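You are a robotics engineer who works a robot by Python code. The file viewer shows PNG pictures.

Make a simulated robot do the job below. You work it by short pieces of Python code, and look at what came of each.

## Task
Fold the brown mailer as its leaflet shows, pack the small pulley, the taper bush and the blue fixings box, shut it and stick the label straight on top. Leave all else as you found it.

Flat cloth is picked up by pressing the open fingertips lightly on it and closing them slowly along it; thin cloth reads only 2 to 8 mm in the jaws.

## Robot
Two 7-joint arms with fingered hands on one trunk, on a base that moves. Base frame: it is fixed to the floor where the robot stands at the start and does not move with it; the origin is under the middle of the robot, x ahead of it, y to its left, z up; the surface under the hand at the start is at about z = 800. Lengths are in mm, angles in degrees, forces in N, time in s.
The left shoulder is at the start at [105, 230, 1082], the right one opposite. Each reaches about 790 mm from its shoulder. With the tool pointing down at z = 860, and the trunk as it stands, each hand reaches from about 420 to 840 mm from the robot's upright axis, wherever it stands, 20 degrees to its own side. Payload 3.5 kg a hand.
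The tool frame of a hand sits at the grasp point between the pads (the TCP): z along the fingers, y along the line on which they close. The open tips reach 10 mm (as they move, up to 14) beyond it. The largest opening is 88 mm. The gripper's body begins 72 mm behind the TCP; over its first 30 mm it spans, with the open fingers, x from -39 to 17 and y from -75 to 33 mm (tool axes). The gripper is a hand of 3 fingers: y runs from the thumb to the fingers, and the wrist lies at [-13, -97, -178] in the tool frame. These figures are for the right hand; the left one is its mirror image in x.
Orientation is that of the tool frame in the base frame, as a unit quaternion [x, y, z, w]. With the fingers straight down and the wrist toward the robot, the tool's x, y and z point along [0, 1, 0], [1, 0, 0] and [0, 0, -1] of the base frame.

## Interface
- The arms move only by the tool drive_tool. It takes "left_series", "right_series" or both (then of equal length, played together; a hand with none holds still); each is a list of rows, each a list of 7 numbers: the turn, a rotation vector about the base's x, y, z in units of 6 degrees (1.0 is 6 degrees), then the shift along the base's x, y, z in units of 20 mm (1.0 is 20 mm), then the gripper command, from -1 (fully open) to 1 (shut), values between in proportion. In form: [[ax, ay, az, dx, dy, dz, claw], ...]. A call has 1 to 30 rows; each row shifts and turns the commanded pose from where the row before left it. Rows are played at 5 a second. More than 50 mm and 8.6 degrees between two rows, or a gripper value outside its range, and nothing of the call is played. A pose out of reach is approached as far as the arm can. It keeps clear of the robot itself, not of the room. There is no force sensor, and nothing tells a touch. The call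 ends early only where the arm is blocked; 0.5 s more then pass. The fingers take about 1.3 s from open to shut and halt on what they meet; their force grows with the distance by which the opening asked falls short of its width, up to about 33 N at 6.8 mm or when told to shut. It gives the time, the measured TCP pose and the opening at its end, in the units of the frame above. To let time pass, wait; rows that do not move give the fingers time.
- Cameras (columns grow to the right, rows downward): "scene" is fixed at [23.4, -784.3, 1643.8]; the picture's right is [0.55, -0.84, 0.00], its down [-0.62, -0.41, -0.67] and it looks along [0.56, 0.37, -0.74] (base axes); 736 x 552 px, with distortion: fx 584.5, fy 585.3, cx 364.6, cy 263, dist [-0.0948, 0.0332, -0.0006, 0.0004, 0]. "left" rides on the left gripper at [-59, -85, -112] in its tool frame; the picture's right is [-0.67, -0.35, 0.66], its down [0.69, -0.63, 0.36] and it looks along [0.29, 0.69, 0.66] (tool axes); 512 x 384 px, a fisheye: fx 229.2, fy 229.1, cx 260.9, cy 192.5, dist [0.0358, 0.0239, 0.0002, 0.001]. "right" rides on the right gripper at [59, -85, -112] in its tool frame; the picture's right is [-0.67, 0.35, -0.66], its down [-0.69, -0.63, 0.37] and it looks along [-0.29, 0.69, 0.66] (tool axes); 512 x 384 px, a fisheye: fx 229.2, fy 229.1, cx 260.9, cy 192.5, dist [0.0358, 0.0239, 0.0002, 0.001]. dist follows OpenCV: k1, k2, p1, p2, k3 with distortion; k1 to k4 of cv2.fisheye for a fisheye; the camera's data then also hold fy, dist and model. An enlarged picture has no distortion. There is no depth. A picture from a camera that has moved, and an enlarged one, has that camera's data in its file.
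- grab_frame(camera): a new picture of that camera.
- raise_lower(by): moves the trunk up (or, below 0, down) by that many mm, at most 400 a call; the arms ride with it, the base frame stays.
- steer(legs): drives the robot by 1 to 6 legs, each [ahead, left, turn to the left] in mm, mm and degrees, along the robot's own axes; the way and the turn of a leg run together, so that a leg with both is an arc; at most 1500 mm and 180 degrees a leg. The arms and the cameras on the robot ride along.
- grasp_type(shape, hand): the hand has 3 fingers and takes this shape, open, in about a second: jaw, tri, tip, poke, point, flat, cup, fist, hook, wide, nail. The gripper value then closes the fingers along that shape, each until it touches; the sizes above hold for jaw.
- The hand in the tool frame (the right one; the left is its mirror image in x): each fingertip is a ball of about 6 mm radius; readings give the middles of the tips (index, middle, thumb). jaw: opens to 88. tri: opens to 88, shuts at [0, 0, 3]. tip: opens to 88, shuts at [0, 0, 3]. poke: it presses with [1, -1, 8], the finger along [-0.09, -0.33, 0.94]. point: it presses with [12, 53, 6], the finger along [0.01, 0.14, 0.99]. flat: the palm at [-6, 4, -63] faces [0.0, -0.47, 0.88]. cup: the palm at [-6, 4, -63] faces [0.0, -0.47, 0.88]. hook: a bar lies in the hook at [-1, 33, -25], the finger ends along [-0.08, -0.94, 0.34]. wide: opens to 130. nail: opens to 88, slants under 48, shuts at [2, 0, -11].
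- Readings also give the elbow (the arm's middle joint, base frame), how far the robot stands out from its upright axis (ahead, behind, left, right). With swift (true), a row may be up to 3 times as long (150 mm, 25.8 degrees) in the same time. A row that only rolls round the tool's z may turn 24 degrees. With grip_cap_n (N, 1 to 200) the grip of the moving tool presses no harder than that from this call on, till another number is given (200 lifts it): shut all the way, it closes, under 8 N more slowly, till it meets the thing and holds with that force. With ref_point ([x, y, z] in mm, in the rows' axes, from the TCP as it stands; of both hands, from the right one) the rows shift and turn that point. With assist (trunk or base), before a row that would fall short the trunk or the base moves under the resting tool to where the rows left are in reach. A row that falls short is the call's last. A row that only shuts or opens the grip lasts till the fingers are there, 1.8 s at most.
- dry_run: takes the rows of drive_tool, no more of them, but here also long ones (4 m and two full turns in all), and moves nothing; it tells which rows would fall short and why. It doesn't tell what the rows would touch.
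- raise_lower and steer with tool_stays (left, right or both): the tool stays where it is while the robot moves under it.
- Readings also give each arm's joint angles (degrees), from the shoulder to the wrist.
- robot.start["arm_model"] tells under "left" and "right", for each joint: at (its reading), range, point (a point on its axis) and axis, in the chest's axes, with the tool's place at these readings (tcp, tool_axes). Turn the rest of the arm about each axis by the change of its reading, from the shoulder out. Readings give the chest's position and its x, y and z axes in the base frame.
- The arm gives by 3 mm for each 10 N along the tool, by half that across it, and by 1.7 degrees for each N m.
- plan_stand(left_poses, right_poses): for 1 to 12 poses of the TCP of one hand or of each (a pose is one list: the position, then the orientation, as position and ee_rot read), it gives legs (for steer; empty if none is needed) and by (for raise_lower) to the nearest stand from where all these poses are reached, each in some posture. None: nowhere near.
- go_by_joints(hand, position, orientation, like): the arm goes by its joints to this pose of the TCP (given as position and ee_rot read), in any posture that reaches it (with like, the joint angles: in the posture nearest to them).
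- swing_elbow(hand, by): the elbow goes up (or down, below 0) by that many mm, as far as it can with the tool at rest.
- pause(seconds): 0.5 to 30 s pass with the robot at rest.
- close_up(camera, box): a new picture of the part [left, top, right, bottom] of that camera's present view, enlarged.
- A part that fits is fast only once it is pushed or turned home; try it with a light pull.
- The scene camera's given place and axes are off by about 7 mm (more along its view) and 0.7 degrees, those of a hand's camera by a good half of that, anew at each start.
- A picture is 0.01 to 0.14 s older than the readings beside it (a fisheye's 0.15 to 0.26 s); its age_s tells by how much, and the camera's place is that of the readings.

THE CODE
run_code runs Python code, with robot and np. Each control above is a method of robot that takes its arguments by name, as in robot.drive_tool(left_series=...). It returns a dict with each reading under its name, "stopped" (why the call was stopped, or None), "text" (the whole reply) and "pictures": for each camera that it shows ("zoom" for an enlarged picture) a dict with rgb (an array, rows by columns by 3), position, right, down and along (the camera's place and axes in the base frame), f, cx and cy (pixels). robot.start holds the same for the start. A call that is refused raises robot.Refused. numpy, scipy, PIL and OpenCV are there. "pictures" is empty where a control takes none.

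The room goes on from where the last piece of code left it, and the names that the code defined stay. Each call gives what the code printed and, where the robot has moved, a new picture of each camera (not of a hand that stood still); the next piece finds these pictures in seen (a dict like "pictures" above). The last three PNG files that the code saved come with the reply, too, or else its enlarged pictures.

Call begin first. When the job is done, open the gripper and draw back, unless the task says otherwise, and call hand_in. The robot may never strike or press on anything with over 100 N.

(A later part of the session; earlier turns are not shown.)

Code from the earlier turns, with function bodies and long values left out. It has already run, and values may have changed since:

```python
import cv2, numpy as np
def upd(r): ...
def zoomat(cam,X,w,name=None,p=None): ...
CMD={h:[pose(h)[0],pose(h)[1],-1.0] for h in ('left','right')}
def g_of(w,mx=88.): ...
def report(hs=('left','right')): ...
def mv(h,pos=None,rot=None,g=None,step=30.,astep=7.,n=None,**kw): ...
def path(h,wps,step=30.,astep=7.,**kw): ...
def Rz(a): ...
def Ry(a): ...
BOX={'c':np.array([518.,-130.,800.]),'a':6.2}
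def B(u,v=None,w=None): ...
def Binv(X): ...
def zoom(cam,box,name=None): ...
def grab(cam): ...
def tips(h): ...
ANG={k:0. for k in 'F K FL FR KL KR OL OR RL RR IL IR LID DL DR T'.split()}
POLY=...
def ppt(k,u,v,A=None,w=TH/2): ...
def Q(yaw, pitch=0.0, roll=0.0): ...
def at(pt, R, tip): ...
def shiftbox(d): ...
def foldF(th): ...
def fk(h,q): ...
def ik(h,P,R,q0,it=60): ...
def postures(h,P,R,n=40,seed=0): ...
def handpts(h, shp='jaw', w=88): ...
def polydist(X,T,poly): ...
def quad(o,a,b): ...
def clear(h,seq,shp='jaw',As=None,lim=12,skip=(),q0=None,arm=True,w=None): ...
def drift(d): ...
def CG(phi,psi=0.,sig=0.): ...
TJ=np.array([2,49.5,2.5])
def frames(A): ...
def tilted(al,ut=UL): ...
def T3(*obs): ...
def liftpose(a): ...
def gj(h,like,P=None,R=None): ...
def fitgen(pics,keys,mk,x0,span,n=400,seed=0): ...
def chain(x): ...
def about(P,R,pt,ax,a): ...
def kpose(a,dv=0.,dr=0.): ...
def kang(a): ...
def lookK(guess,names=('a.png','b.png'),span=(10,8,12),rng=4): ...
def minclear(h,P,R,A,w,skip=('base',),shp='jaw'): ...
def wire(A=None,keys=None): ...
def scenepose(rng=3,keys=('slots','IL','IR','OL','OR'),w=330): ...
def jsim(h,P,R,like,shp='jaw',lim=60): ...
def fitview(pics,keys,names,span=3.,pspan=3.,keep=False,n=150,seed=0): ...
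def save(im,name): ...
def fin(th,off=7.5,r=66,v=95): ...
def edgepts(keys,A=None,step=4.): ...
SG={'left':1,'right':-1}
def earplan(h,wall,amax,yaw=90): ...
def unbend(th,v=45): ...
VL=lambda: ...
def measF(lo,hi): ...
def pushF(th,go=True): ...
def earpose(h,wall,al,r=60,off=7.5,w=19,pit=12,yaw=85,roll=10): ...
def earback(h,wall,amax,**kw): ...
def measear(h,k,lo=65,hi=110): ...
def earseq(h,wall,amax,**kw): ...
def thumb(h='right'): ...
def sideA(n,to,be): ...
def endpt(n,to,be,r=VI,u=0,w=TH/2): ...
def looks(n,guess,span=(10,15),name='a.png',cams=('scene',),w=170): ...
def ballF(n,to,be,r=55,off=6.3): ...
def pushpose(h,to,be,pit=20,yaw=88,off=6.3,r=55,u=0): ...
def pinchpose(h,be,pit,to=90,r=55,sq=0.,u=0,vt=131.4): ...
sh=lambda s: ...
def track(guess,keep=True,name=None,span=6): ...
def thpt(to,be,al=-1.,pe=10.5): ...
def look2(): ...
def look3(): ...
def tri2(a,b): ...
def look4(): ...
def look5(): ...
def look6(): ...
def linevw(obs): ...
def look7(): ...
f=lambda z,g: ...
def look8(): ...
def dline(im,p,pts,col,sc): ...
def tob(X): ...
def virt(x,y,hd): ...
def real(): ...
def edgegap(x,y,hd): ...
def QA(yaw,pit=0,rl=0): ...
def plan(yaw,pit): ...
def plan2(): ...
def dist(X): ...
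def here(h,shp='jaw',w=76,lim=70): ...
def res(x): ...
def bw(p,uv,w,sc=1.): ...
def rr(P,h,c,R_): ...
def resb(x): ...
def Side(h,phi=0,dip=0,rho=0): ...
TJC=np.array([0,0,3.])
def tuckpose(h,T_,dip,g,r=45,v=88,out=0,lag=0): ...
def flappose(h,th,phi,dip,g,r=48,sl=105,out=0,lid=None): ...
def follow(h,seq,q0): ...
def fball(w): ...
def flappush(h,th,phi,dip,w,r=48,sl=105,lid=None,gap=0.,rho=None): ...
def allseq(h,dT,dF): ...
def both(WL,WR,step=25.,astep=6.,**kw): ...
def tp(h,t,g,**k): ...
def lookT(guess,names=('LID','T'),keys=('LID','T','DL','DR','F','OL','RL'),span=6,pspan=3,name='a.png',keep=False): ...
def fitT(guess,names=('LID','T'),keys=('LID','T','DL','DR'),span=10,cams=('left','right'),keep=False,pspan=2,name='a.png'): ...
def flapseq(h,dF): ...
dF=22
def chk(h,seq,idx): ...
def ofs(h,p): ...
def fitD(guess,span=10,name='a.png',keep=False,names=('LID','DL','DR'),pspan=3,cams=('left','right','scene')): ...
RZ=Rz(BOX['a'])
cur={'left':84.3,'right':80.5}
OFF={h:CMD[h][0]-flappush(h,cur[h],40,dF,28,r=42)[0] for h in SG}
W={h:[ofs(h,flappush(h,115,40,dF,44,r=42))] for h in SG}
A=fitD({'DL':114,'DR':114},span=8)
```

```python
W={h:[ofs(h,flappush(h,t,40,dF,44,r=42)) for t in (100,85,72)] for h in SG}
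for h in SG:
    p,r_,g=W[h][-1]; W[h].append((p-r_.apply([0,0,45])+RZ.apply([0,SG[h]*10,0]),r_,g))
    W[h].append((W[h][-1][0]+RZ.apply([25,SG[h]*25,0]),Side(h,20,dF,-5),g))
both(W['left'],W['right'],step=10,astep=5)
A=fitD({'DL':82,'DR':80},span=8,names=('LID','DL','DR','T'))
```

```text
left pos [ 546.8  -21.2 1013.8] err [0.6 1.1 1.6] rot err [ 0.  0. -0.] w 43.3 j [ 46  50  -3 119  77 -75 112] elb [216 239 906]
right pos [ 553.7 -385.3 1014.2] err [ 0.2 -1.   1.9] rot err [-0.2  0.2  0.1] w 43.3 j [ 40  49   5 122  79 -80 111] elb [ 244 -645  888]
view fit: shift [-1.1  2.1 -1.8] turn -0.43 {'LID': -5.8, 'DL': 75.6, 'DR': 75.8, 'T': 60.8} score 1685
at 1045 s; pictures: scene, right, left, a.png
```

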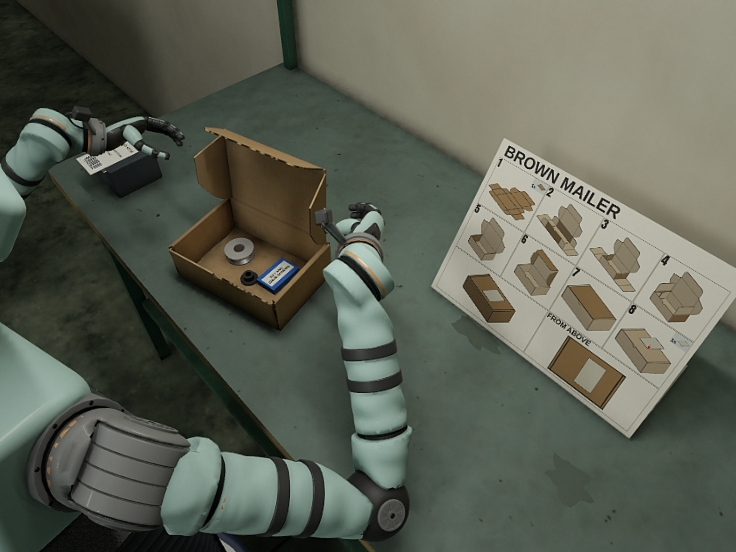

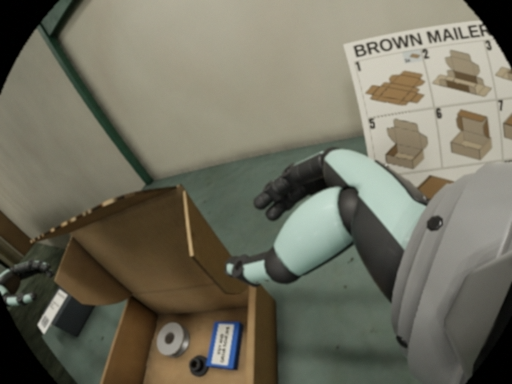

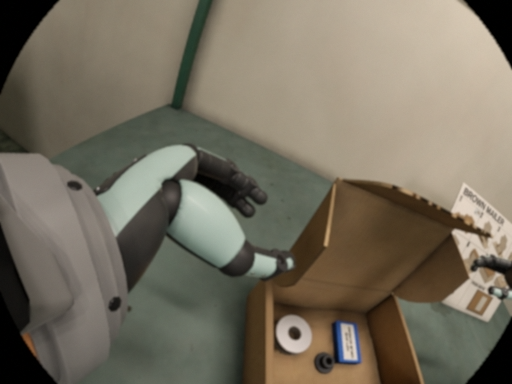

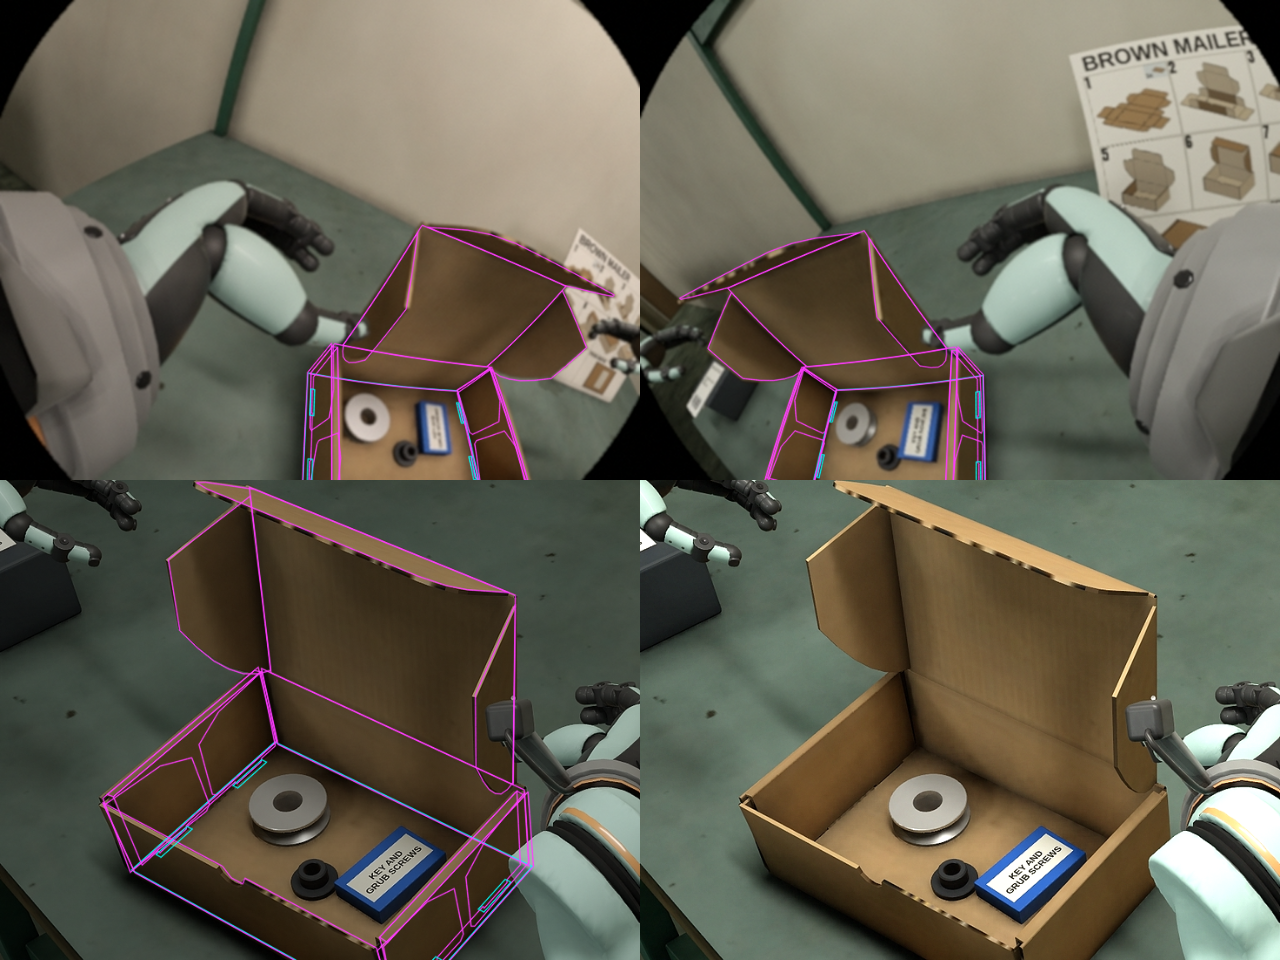

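```python
import inspect
ANG.update(DL=76,DR=76,T=61,LID=-5.5)
print(ANG, BOX, OFF)
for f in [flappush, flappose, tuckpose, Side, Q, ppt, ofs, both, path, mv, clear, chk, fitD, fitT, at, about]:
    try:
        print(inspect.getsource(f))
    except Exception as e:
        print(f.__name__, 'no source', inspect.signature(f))
p=grab('scene'); save(p['rgb'],'s.png') if True else None
```

```text
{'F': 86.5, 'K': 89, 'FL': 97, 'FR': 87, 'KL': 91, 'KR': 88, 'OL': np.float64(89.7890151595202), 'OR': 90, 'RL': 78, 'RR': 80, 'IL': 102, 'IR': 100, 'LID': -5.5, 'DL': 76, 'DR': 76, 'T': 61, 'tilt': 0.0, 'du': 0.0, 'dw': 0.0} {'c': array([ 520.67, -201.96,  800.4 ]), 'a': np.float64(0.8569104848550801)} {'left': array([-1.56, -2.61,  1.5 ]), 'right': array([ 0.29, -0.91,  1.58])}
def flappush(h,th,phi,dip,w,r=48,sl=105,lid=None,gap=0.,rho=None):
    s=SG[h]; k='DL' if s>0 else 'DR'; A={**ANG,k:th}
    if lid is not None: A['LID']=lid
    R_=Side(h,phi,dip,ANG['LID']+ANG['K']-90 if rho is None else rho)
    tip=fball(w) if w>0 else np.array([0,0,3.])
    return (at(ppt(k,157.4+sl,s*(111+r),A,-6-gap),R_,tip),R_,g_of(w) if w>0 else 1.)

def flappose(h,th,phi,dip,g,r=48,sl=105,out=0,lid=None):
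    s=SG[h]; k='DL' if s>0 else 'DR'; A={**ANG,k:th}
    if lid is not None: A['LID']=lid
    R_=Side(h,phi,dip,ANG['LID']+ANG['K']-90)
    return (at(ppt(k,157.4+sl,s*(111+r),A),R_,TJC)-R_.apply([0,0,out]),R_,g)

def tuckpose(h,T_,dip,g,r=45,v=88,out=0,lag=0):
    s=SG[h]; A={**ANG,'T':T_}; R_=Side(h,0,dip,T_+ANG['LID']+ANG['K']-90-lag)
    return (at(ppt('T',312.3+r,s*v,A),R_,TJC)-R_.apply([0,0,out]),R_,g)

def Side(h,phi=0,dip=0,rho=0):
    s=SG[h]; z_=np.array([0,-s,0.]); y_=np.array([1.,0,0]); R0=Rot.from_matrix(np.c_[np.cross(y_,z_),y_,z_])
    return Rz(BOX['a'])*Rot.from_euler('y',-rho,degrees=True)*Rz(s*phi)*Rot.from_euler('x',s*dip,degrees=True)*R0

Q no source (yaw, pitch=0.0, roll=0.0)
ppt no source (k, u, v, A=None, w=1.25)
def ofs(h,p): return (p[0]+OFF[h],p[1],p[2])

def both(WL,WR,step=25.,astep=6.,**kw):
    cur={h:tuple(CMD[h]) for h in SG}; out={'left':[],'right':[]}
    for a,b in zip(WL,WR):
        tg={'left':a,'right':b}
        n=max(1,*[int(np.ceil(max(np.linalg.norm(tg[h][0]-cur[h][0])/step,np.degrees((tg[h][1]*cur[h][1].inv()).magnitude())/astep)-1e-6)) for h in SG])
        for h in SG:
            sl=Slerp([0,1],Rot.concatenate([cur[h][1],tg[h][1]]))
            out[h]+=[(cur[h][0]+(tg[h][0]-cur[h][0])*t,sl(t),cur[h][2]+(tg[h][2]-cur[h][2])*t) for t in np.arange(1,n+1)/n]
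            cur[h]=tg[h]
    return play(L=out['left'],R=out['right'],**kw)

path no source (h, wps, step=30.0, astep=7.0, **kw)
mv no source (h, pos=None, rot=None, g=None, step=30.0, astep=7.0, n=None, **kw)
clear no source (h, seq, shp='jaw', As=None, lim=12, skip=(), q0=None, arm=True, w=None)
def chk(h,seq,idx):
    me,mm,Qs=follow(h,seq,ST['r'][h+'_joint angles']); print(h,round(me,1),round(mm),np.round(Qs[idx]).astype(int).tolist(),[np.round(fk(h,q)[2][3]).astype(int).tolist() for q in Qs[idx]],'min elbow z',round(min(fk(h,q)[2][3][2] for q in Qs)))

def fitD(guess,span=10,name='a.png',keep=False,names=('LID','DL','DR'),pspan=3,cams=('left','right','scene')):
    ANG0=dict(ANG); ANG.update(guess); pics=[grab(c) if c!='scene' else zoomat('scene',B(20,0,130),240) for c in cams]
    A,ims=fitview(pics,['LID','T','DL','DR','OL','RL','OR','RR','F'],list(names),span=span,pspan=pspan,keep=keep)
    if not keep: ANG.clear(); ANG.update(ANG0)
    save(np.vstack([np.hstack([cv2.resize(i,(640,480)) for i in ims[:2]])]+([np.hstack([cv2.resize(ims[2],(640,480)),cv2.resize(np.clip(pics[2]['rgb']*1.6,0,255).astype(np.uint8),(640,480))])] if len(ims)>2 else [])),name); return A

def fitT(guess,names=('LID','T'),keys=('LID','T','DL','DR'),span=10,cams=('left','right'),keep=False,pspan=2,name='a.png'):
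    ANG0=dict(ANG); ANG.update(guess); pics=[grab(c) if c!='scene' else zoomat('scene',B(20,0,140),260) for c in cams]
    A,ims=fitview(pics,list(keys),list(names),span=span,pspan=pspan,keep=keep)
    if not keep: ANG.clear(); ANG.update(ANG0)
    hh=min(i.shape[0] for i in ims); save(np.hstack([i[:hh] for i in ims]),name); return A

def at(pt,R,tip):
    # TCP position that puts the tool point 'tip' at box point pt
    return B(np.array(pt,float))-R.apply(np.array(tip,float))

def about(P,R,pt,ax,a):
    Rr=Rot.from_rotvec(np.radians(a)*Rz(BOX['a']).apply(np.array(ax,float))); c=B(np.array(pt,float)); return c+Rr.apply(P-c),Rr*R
at 1045 s; pictures: s.png
```

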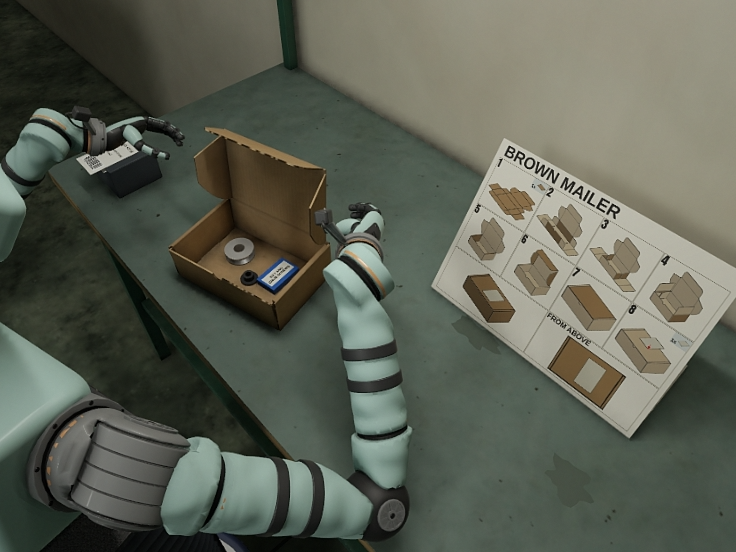

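```python
z1=zoom('scene',[430,230,700,440],'z1.png'); z2=zoom('scene',[150,110,390,340],'z2.png')
A=fitD({},span=8,name='a.png',keep=False,names=('LID','DL','DR','T'))
print({k:A[k] for k in ['LID','DL','DR','T']}, BOX)
```

```text
view fit: shift [-1.3  2.  -2. ] turn -0.39 {'LID': -6.1, 'DL': 75.8, 'DR': 76.3, 'T': 62.9} score 1686
{'LID': np.float64(-6.060462258388858), 'DL': np.float64(75.76269707494382), 'DR': np.float64(76.31175740533399), 'T': np.float64(62.8566498078455)} {'c': array([ 520.67, -201.96,  800.4 ]), 'a': np.float64(0.8569104848550801)}
at 1045 s; pictures: z1.png, z2.png, a.png
```

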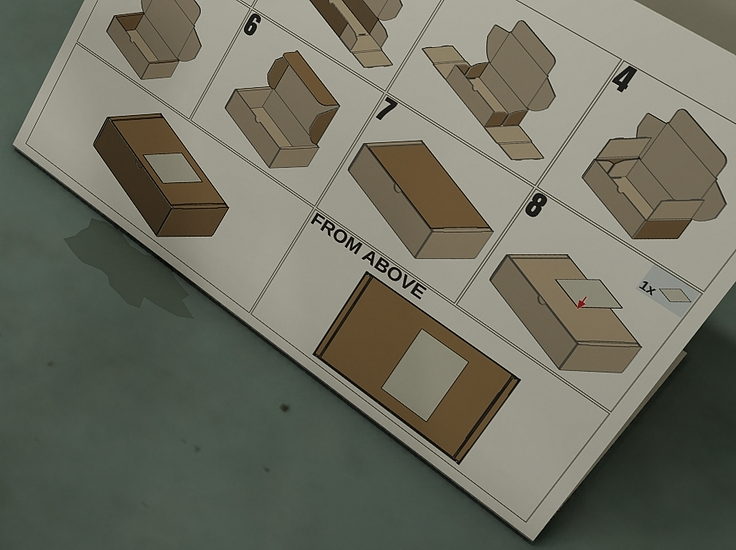

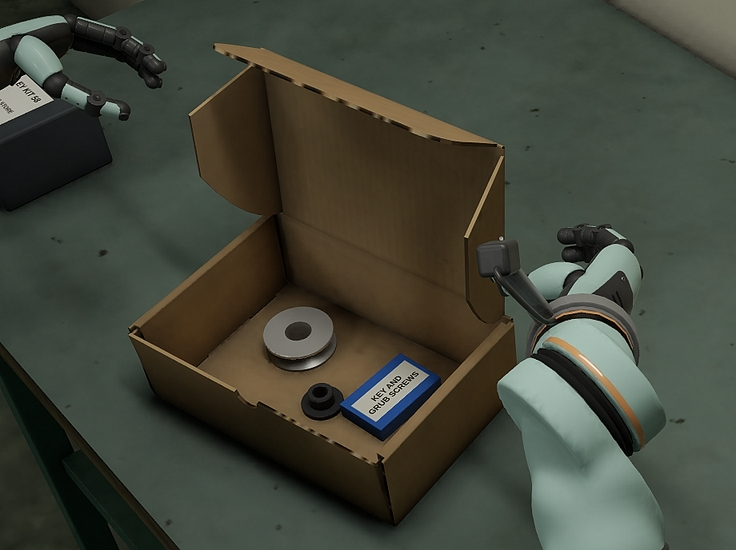

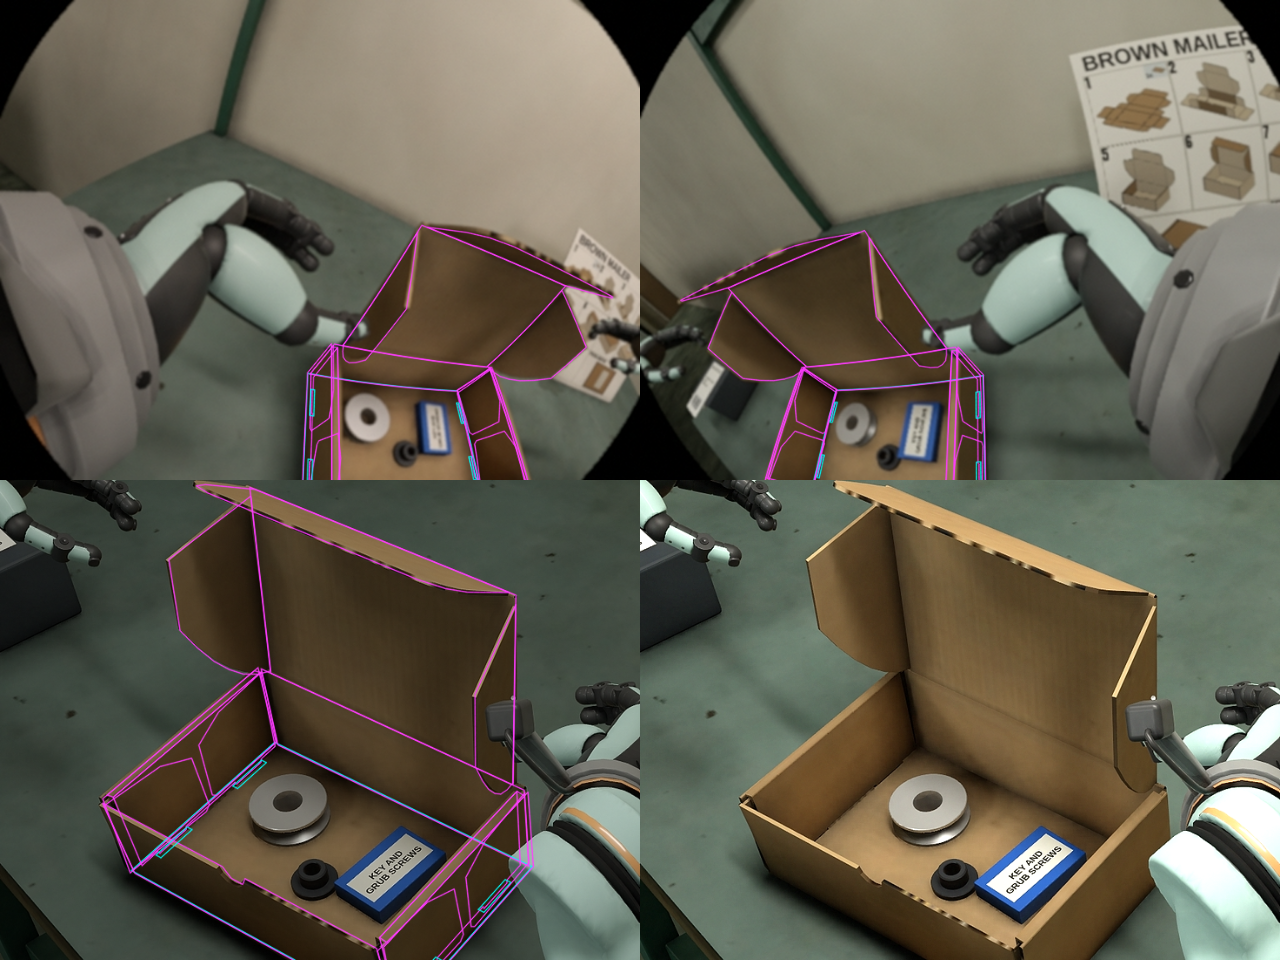

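```python
shiftbox([-1.2,2.0,-0.39]); RZ=Rz(BOX['a']); ANG.update(DL=76,DR=76,T=62,LID=-5.8); print(BOX)
OFF['left']=np.array([0,0,0.]); OFF['right']=np.array([0,-2.0,0.])
def fp(h,th,lid,gap=0,r=42,sl=110,phi=15,dip=30,rho=None): return ofs(h,flappush(h,th,phi,dip,0,r=r,sl=sl,lid=lid,gap=gap,rho=rho))
for h in SG:
    print(h,'now',np.round(CMD[h][0]))
    seq=[fp(h,76,-5.8,25),fp(h,76,-5.8,3),fp(h,90,-5.8),fp(h,103,-5.8)]+[fp(h,103,l) for l in (0,15,30,45,55)]
    print([np.round(Binv(s[0])).tolist() for s in seq])
    s2=[(CMD[h][0],CMD[h][1])]+[(s[0],s[1]) for s in seq]
    try:
        chk(h,s2,[0,1,4,6,8,9])
    except Exception as e: print('chk',e)
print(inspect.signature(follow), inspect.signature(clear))
```

```text
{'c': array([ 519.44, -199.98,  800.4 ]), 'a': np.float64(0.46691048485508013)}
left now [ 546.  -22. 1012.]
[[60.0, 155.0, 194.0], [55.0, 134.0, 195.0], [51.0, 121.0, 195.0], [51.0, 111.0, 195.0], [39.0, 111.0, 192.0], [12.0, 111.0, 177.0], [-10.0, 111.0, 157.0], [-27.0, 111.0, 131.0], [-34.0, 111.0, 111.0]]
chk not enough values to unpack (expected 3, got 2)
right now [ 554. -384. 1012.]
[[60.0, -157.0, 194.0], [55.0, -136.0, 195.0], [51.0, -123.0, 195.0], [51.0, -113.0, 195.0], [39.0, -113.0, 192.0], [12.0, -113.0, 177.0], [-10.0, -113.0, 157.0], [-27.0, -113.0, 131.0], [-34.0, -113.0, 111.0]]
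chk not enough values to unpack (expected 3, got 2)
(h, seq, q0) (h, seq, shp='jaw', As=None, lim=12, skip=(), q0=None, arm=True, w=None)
at 1045 s; pictures: none, as the robot has not moved
```

```python
for h in SG:
    seq=[fp(h,76,-5.8,25),fp(h,76,-5.8,3),fp(h,90,-5.8),fp(h,103,-5.8)]+[fp(h,103,l) for l in (0,15,30,45,55)]
    chk(h,[tuple(CMD[h])]+seq,[0,1,4,6,8,9])
    As=[{**ANG,'DL':t,'DR':t,'LID':l} for t,l in [(76,-5.8),(76,-5.8),(90,-5.8),(103,-5.8),(103,0),(103,15),(103,30),(103,45),(103,55)]]
    print(clear(h,seq,As=As,lim=14))
```

```text
left 0.3 15 [[46, 50, -4, 119, 77, -74, 111], [56, 49, -13, 107, 83, -77, 103], [59, 46, -17, 111, 78, -80, 111], [52, 48, -16, 120, 75, -80, 116], [41, 47, -16, 128, 68, -77, 116], [38, 46, -16, 129, 65, -75, 114]] [[221, 239, 903], [258, 223, 928], [274, 205, 926], [249, 220, 910], [207, 228, 877], [192, 227, 864]] min elbow z 864
left 9 rows; ik err 0.3 q [ 38  46 -16 129  65 -75 114] | indextip/DL -3.5@8, thumbtip/DL 1.0@8, middletip/DL 4.4@3, index/DL 7.0@8, thumb/DL 12.0@8, middle/DL 13.5@3
[ 37.79  45.86 -16.28 129.03  65.09 -75.14 113.97]
right 0.3 11 [[40, 48, 5, 121, 78, -79, 110], [50, 48, -5, 112, 83, -83, 106], [53, 45, -10, 115, 77, -85, 114], [47, 46, -9, 124, 75, -86, 118], [36, 45, -9, 132, 68, -83, 117], [32, 43, -9, 133, 65, -81, 115]] [[242, -640, 887], [278, -626, 911], [294, -607, 910], [269, -621, 894], [223, -628, 859], [207, -626, 846]] min elbow z 846
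right 9 rows; ik err 0.3 q [ 32  43  -9 133  65 -80 115] | indextip/DR -1.5@8, thumbtip/DR 2.9@8, middletip/DR 6.3@3, forearm/table 8.1@8, index/DR 8.9@8, thumb/DR 14.0@8
[ 31.86  43.14  -9.41 132.76  64.87 -80.46 114.65]
at 1045 s; pictures: none, as the robot has not moved
```

```python
L0=fp('left',76,-5.8,30); R0_=fp('right',76,-5.8,30)
cl,cr=CMD['left'],CMD['right']
both([(cl[0]+[0,15,0],cl[1],1.),L0],[(cr[0]+[0,-15,0],cr[1],1.),R0_],step=15,grip_cap_n=200)
for h in SG:
    r=robot.swing_elbow(hand=h,by=60); upd(r); print(h,r['stopped'],np.round(r[h+'_joint angles']),r.get(h+'_elbow'))
for h in SG:
    seq=[fp(h,76,-5.8,25),fp(h,76,-5.8,3),fp(h,90,-5.8),fp(h,103,-5.8)]+[fp(h,103,l) for l in (0,15,30,45,55)]
    chk(h,[tuple(CMD[h])]+seq,[0,1,4,6,8,9])
report()
```

```text
left pos [579.8 -39.9 995. ] err [ 0.1 -0.2  0.6] rot err [-0.  -0.1  0. ] w 9.8 j [ 55  50 -12 108  84 -78 103] elb [255 226 927]
right pos [ 581.  -362.5  991.8] err [-1.3 -1.2 -2.6] rot err [ 0.1 -0.1 -0. ] w 7.7 j [ 49  49  -4 112  83 -83 106] elb [ 277 -634  911]
left None [ 61.  63. -25. 108.  85. -62. 105.] [249.2, 262.3, 984.3]
right None [ 52.  64. -16. 113.  83. -67. 108.] [264.9, -673.4, 967.8]
left 0.3 14 [[60, 62, -26, 108, 85, -62, 104], [61, 62, -26, 108, 84, -62, 105], [64, 57, -30, 111, 77, -66, 115], [58, 60, -28, 121, 73, -66, 121], [48, 61, -28, 129, 64, -64, 124], [44, 60, -28, 130, 60, -62, 123]] [[249, 260, 982], [251, 259, 981], [270, 240, 977], [247, 257, 968], [213, 268, 939], [203, 268, 926]] min elbow z 926
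right 0.4 11 [[52, 63, -16, 112, 84, -66, 107], [53, 63, -17, 112, 83, -67, 108], [57, 59, -21, 116, 77, -71, 118], [51, 61, -20, 125, 73, -71, 123], [40, 60, -19, 133, 64, -68, 125], [36, 59, -20, 133, 60, -67, 124]] [[267, -669, 967], [269, -667, 967], [289, -647, 962], [266, -663, 953], [230, -674, 923], [218, -674, 910]] min elbow z 910
left pos [580.  -39.7 996.3] err [ 0.3 -0.   1.9] rot err [-0.1 -0.1  0. ] w 0.0 j [ 60  63 -25 108  85 -62 105] elb [246 264 986]
right pos [ 582.5 -362.4  994.4] err [ 0.2 -1.1  0. ] rot err [ 0.1 -0.2 -0.1] w 0.2 j [ 52  64 -16 113  83 -67 108] elb [ 265 -673  968]
at 1048 s; pictures: scene, right, left
```

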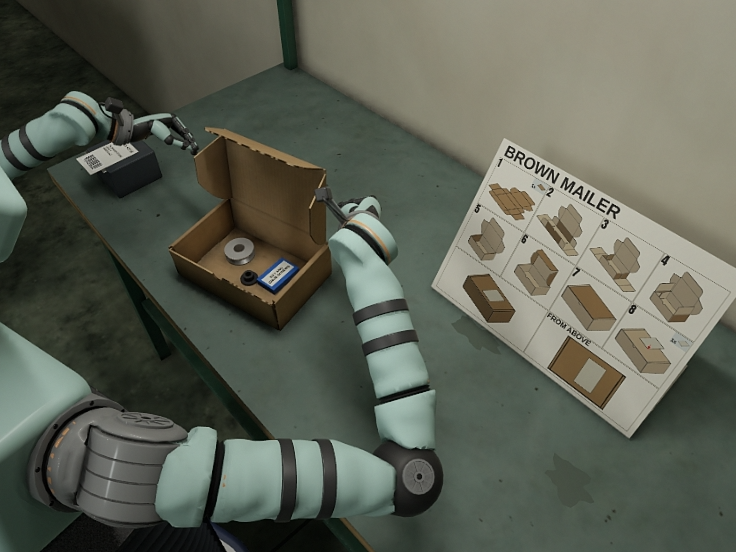

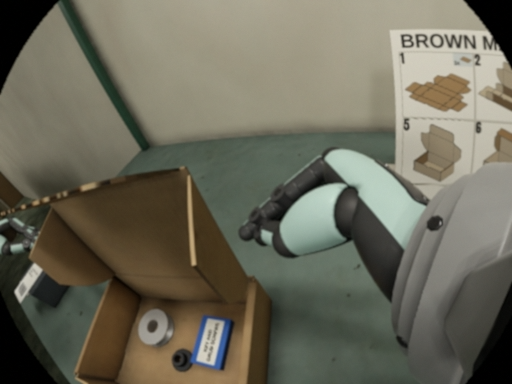

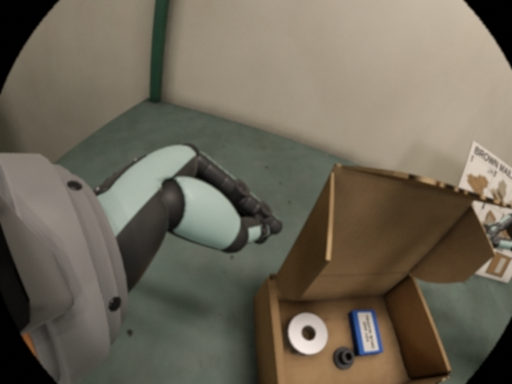

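```python
both([fp('left',76,-5.8,4)],[fp('right',76,-5.8,4)],step=10)
both([fp('left',t,-5.8) for t in (80,88,95,102)],[fp('right',t,-5.8) for t in (80,88,95,102)],step=4)
A=fitD({'DL':100,'DR':100},span=10,names=('LID','DL','DR'))
```

```text
left pos [573.1 -66.4 994.7] err [-0.6 -1.4 -0.4] rot err [-0.  -0.1  0. ] w 0.0 j [ 62  60 -27 111  81 -64 111] elb [256 249 982]
right pos [ 577.  -336.4  995.2] err [ 1.1 -0.3  0.1] rot err [ 0.  -0.1 -0.1] w 0.2 j [ 55  61 -19 115  80 -69 113] elb [ 280 -660  967]
left pos [570.5 -86.9 996.5] err [1.2 0.8 0.8] rot err [-0.  -0.1  0. ] w 0.0 j [ 64  58 -29 112  78 -66 115] elb [266 238 982]
right pos [ 571.7 -312.2  996.3] err [0.5 1.2 0.6] rot err [ 0.1 -0.1 -0. ] w 0.2 j [ 57  59 -21 116  77 -71 118] elb [ 287 -650  961]
view fit: shift [ 0.5  0.2 -1.1] turn -0.71 {'LID': -4.0, 'DL': 102.9, 'DR': 106.6} score 1537
at 1051 s; pictures: scene, right, left, a.png
```

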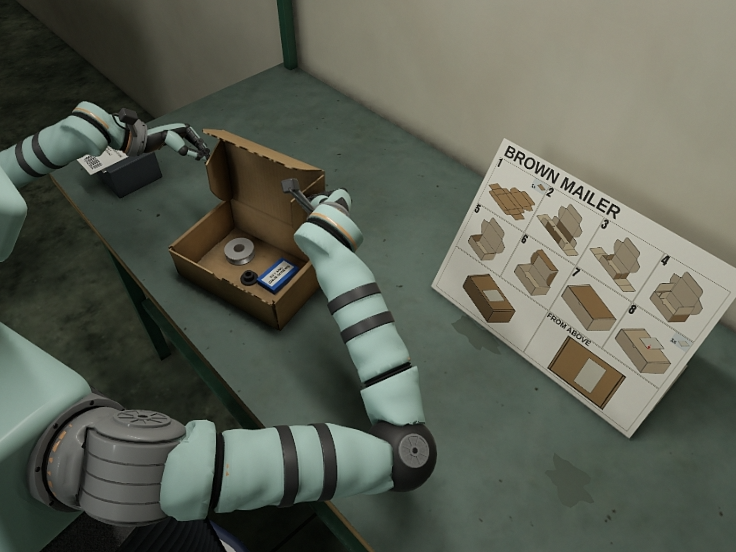

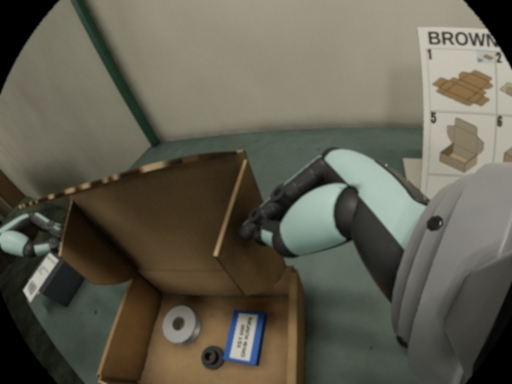

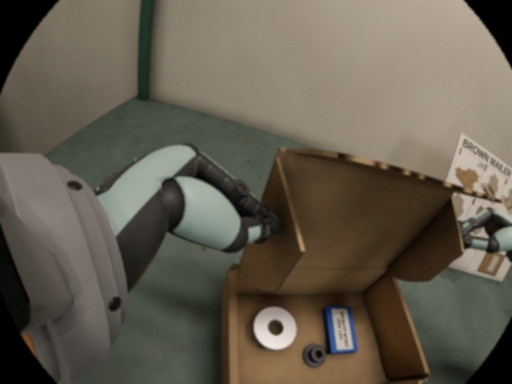

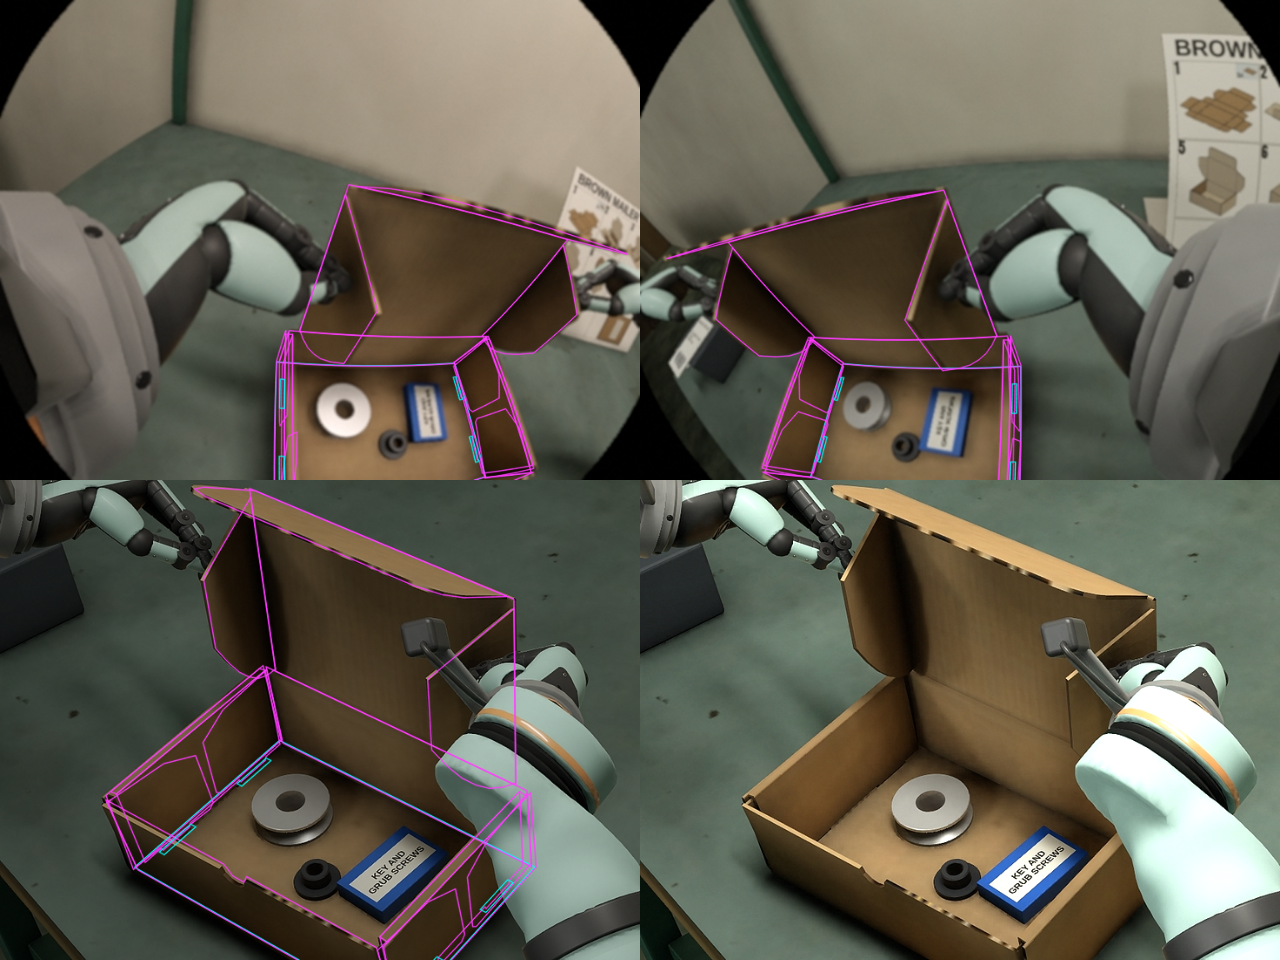

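```python
ls=(0,5,10,15,20)
both([fp('left',102,l) for l in ls],[fp('right',102,l) for l in ls],step=6)
A=fitD({'DL':103,'DR':105,'LID':16},span=14,names=('LID','DL','DR'),pspan=6)
```

```text
left pos [522.  -87.5 972.1] err [-0.5  0.6  0.6] rot err [-0.1 -0.2  0.1] w 0.0 j [ 56  62 -28 124  72 -66 122] elb [238 260 966]
right pos [ 525.4 -313.3  971. ] err [ 1.1  0.5 -0.5] rot err [ 0.1 -0.2 -0.1] w 0.2 j [ 49  61 -20 127  72 -71 124] elb [ 259 -669  950]
view fit: shift [ 0.5 -2.9 -1.8] turn 0.6 {'LID': -4.2, 'DL': 104.3, 'DR': 92.9} score 1638
at 1054 s; pictures: scene, right, left, a.png
```

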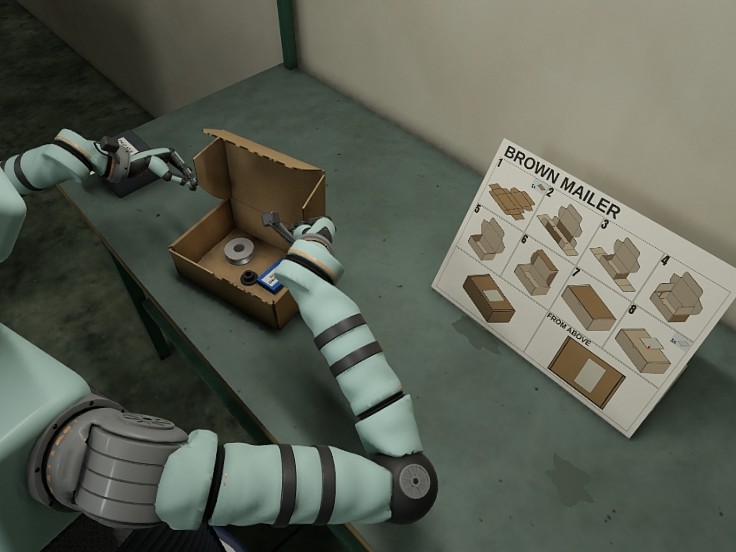

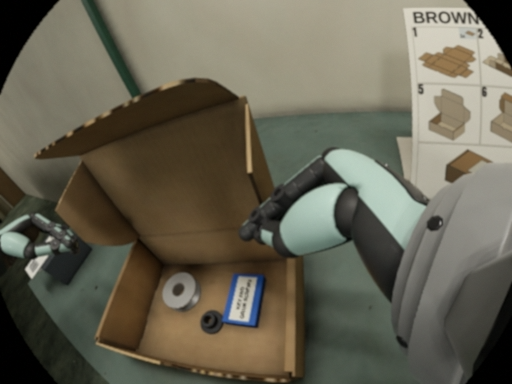

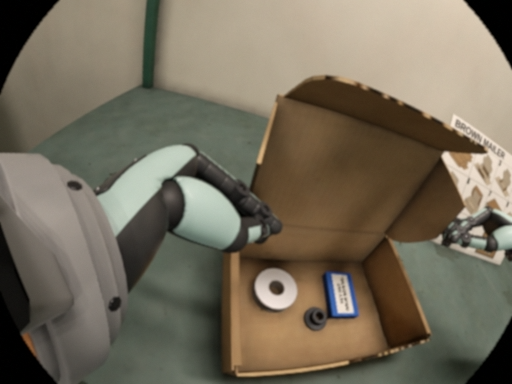

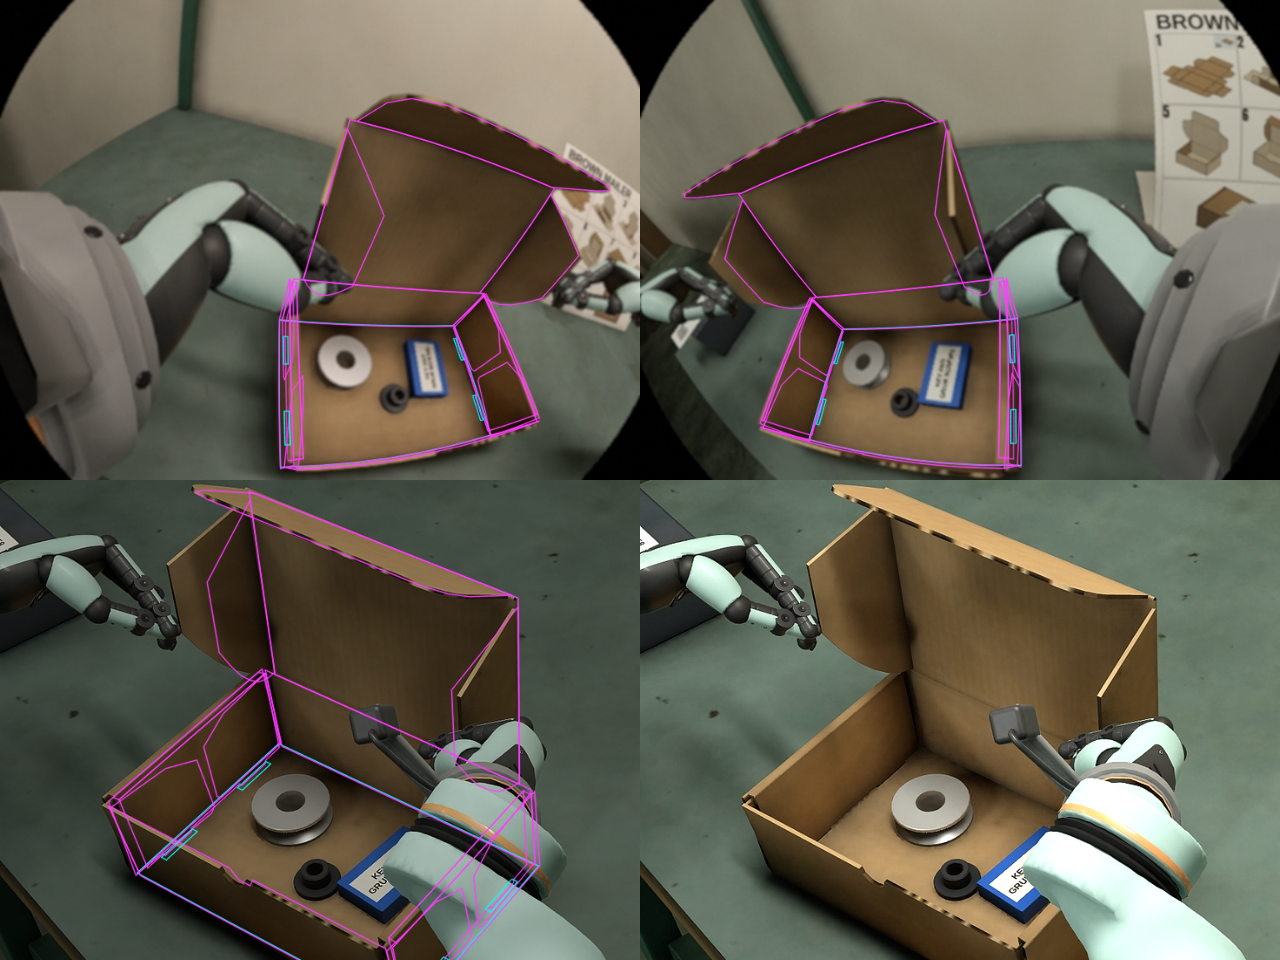

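```python
cl,cr=CMD['left'],CMD['right']
both([(cl[0]+RZ.apply([-10,25,0]),cl[1],1.),(cl[0]+RZ.apply([-10,70,15]),cl[1],1.)],[(cr[0]+RZ.apply([-10,-25,0]),cr[1],1.),(cr[0]+RZ.apply([-10,-70,15]),cr[1],1.)],step=12)
A=fitD({'DL':76,'DR':76,'LID':-4},span=10,names=('LID','DL','DR','T'),pspan=4)
print(fball(40), TJ, TJC, g_of(40))
print({k:np.round(POLY[k],1).tolist() for k in ('DL','T')})
print(robot.start['arm_model']['left'].keys() if isinstance(robot.start['arm_model']['left'],dict) else '')
try: print([j['range'] for j in robot.start['arm_model']['left']['joints']])
except Exception as e: print(robot.start['arm_model']['left'])
```

```text
left pos [512.6 -16.4 987.5] err [0.6 1.8 1. ] rot err [-0.1 -0.1  0. ] w 0.0 j [ 48  74 -18 123  85 -56 109] elb [185 302 999]
right pos [ 515.3 -384.2  985.8] err [ 0.4 -0.3 -0.7] rot err [ 0.1 -0.2 -0.1] w 0.2 j [ 37  73  -7 126  84 -61 112] elb [ 206 -715  980]
view fit: shift [ 0.2 -1.7 -2.9] turn 0.54 {'LID': -5.0, 'DL': 74.0, 'DR': 79.9, 'T': 61.9} score 1986
[ 0.  26.2  3. ] [ 2.  49.5  2.5] [0. 0. 3.] 0.09090909090909094
{'DL': [[159.5, 111.0], [305.5, 111.0], [281.0, 178.6], [224.0, 178.6], [204.0, 167.0], [188.0, 156.0], [176.0, 145.0], [167.0, 134.0], [161.5, 122.0]], 'T': [[312.3, -106.0], [362.0, -106.0], [377.0, -100.0], [384.0, -84.0], [384.0, 84.0], [377.0, 100.0], [362.0, 106.0], [312.3, 106.0]]}
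dict_keys(['at', 'range', 'point', 'axis', 'slides', 'tcp', 'tool_axes'])
{'at': [143.31, 32.26, -86.07, 84.43, 125.09, -101.4, 114.45], 'range': [[-66.0, 170.0], [-23.0, 147.0], [-147.0, 147.0], [2.0, 144.0], [-164.0, 164.0], [-164.0, 164.0], [-172.0, 172.0]], 'point': [[36.4, 174.6, 0.3], [48.2, 231.5, 34.5], [100.1, 233.3, 108.5], [224.0, 209.0, 279.7], [254.4, 122.0, 306.5], [284.5, -69.9, 313.2], [327.8, -70.0, 279.3]], 'axis': [[0.0006, -0.9558, -0.2941], [-0.8038, -0.1754, 0.5684], [-0.5742, -0.0206, -0.8184], [0.8126, 0.1075, -0.5728], [-0.155, 0.9873, -0.0346], [-0.8801, 0.3575, -0.3124], [-0.7868, 0.0014, 0.6172]], 'slides': [False, False, False, False, False, False, False], 'tcp': [423.8, -82.9, 166.3], 'tool_axes': [[-0.0001, 1.0, -0.0024], [0.9664, 0.0007, 0.2569], [0.2569, -0.0023, -0.9664]]}
at 1056 s; pictures: scene, right, left, a.png
```

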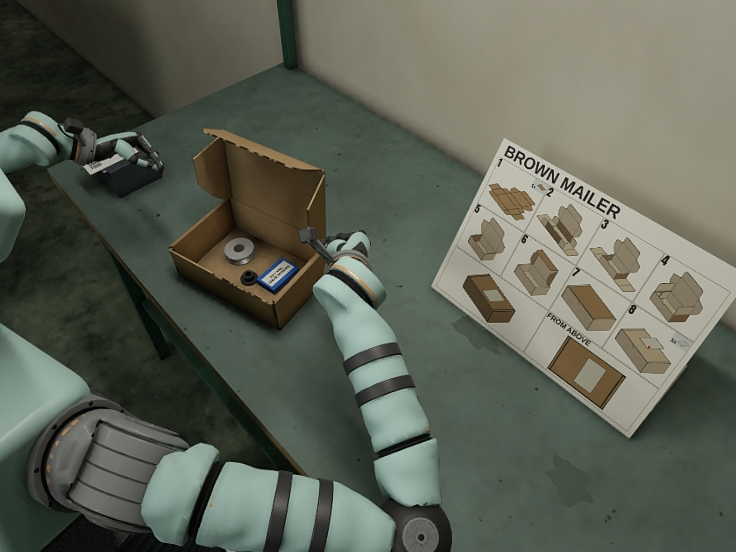

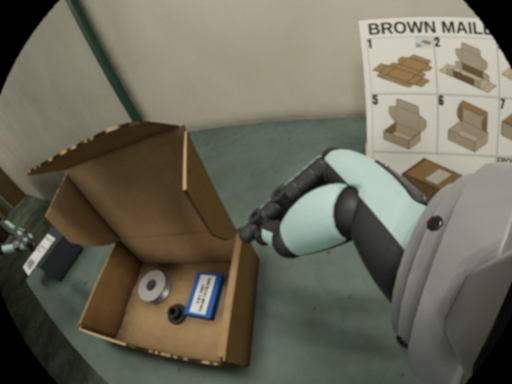

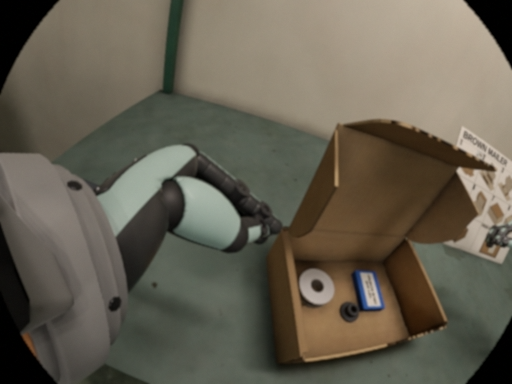

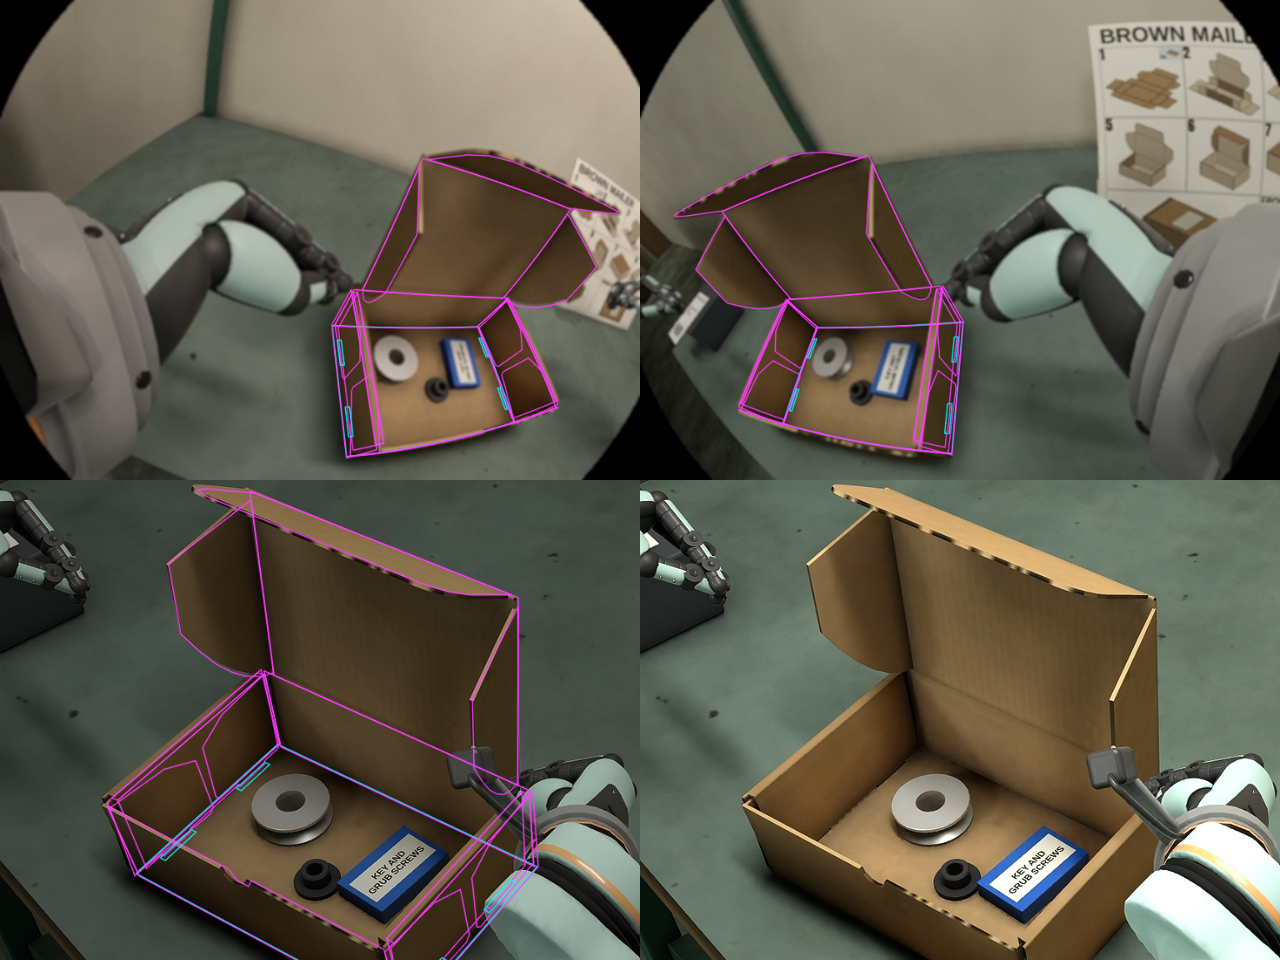

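```python
ANG.update(DL=75,DR=79,LID=-5.3)
def lidpt(s,v,d,lid=None):
    # point at distance s from the hinge, d in front of (inside) the lid's mid-plane
    A={**ANG}; 
    if lid is not None: A['LID']=lid
    return ppt('LID',157.4+s,v,A,1.25+d)
def cpose(h,vt,phi=0,dip=30,w=40,sl=90,clr=5,lid=None):
    s=SG[h]; l=ANG['LID'] if lid is None else lid
    R_=Side(h,phi,dip,l+ANG['K']-90); D=(w+12.4)*np.cos(np.radians(phi))
    return (at(lidpt(sl,s*vt,D-7.25-clr,l),R_,[0,-(w/2+6.2),2.5])+OFF[h],R_,g_of(w))
print(lidpt(90,0,0),lidpt(90,0,10), ppt('DL',157.4+90,111+50,{**ANG,'DL':90}), ppt('DL',157.4+90,111+50,{**ANG,'DL':130}), ppt('DL',157.4+90,111+50,{**ANG,'DL':130},-6))
for phi in (5,0):
  for dip in (30,):
    for h in SG:
        seq=[cpose(h,v,phi,dip) for v in (185,150,130,110,95,83)]
        chk(h,[tuple(CMD[h])]+seq,[1,3,6])
        As=[{**ANG,'DL':t,'DR':t} for t in (76,76,76,100,118,131)]
        clear(h,seq,As=As,lim=14)
```

```text
[ 90.44   0.   168.89] [ 80.5    0.   169.99] [ 40.74 111.   174.38] [ 52.37  78.86 173.1 ] [ 47.74  84.41 173.61]
left 0.4 22 [[59, 61, -25, 94, 105, -58, 73], [63, 57, -30, 97, 95, -56, 84], [67, 52, -34, 98, 87, -56, 92]] [[245, 259, 975], [267, 240, 973], [287, 217, 970]] min elbow z 970
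left 6 rows; ik err 0.4 q [ 67  52 -34  98  87 -56  92] | thumbtip/DL -3.0@4, middletip/LID 4.2@4, indextip/LID 4.7@5, indextip/DL 4.7@3, middletip/DL 6.4@4, index/LID 10.2@4, index/DL 10.6@4, thumb/DL 11.7@5, middle/LID 13.1@5, middle/DL 13.5@4
right 0.4 18 [[50, 63, -15, 99, 102, -60, 77], [56, 59, -21, 102, 92, -60, 88], [60, 54, -26, 103, 84, -61, 96]] [[261, -671, 962], [284, -650, 958], [305, -625, 954]] min elbow z 954
right 6 rows; ik err 0.4 q [ 60  54 -26 103  84 -61  96] | thumbtip/DR -1.2@4, middletip/LID 4.2@4, indextip/LID 4.7@5, indextip/DR 5.0@3, middletip/DR 5.4@4, index/LID 10.2@4, index/DR 10.3@4, middle/LID 13.1@5, thumb/DR 13.3@5, middle/DR 13.9@4
left 0.4 22 [[60, 59, -24, 90, 112, -61, 65], [64, 56, -30, 93, 103, -58, 74], [68, 51, -34, 95, 95, -56, 82]] [[253, 252, 972], [272, 234, 971], [291, 212, 970]] min elbow z 970
left 6 rows; ik err 0.4 q [ 68  51 -34  95  95 -56  82] | thumbtip/DL -2.9@4, indextip/LID 4.4@3, middletip/LID 4.6@4, indextip/DL 5.0@3, middletip/DL 5.0@3, index/LID 10.9@4, thumb/DL 11.3@5, index/DL 11.9@3
right 0.4 18 [[52, 61, -15, 95, 110, -63, 69], [57, 58, -21, 98, 100, -61, 79], [61, 53, -26, 99, 92, -60, 86]] [[268, -665, 960], [288, -645, 957], [308, -622, 955]] min elbow z 955
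right 6 rows; ik err 0.4 q [ 61  53 -26  99  92 -60  86] | thumbtip/DR -1.1@4, indextip/LID 4.4@3, indextip/DR 4.5@3, middletip/LID 4.6@5, middletip/DR 5.6@3, index/LID 10.9@5, index/DR 12.0@4, thumb/DR 12.9@5
at 1056 s; pictures: none, as the robot has not moved
```

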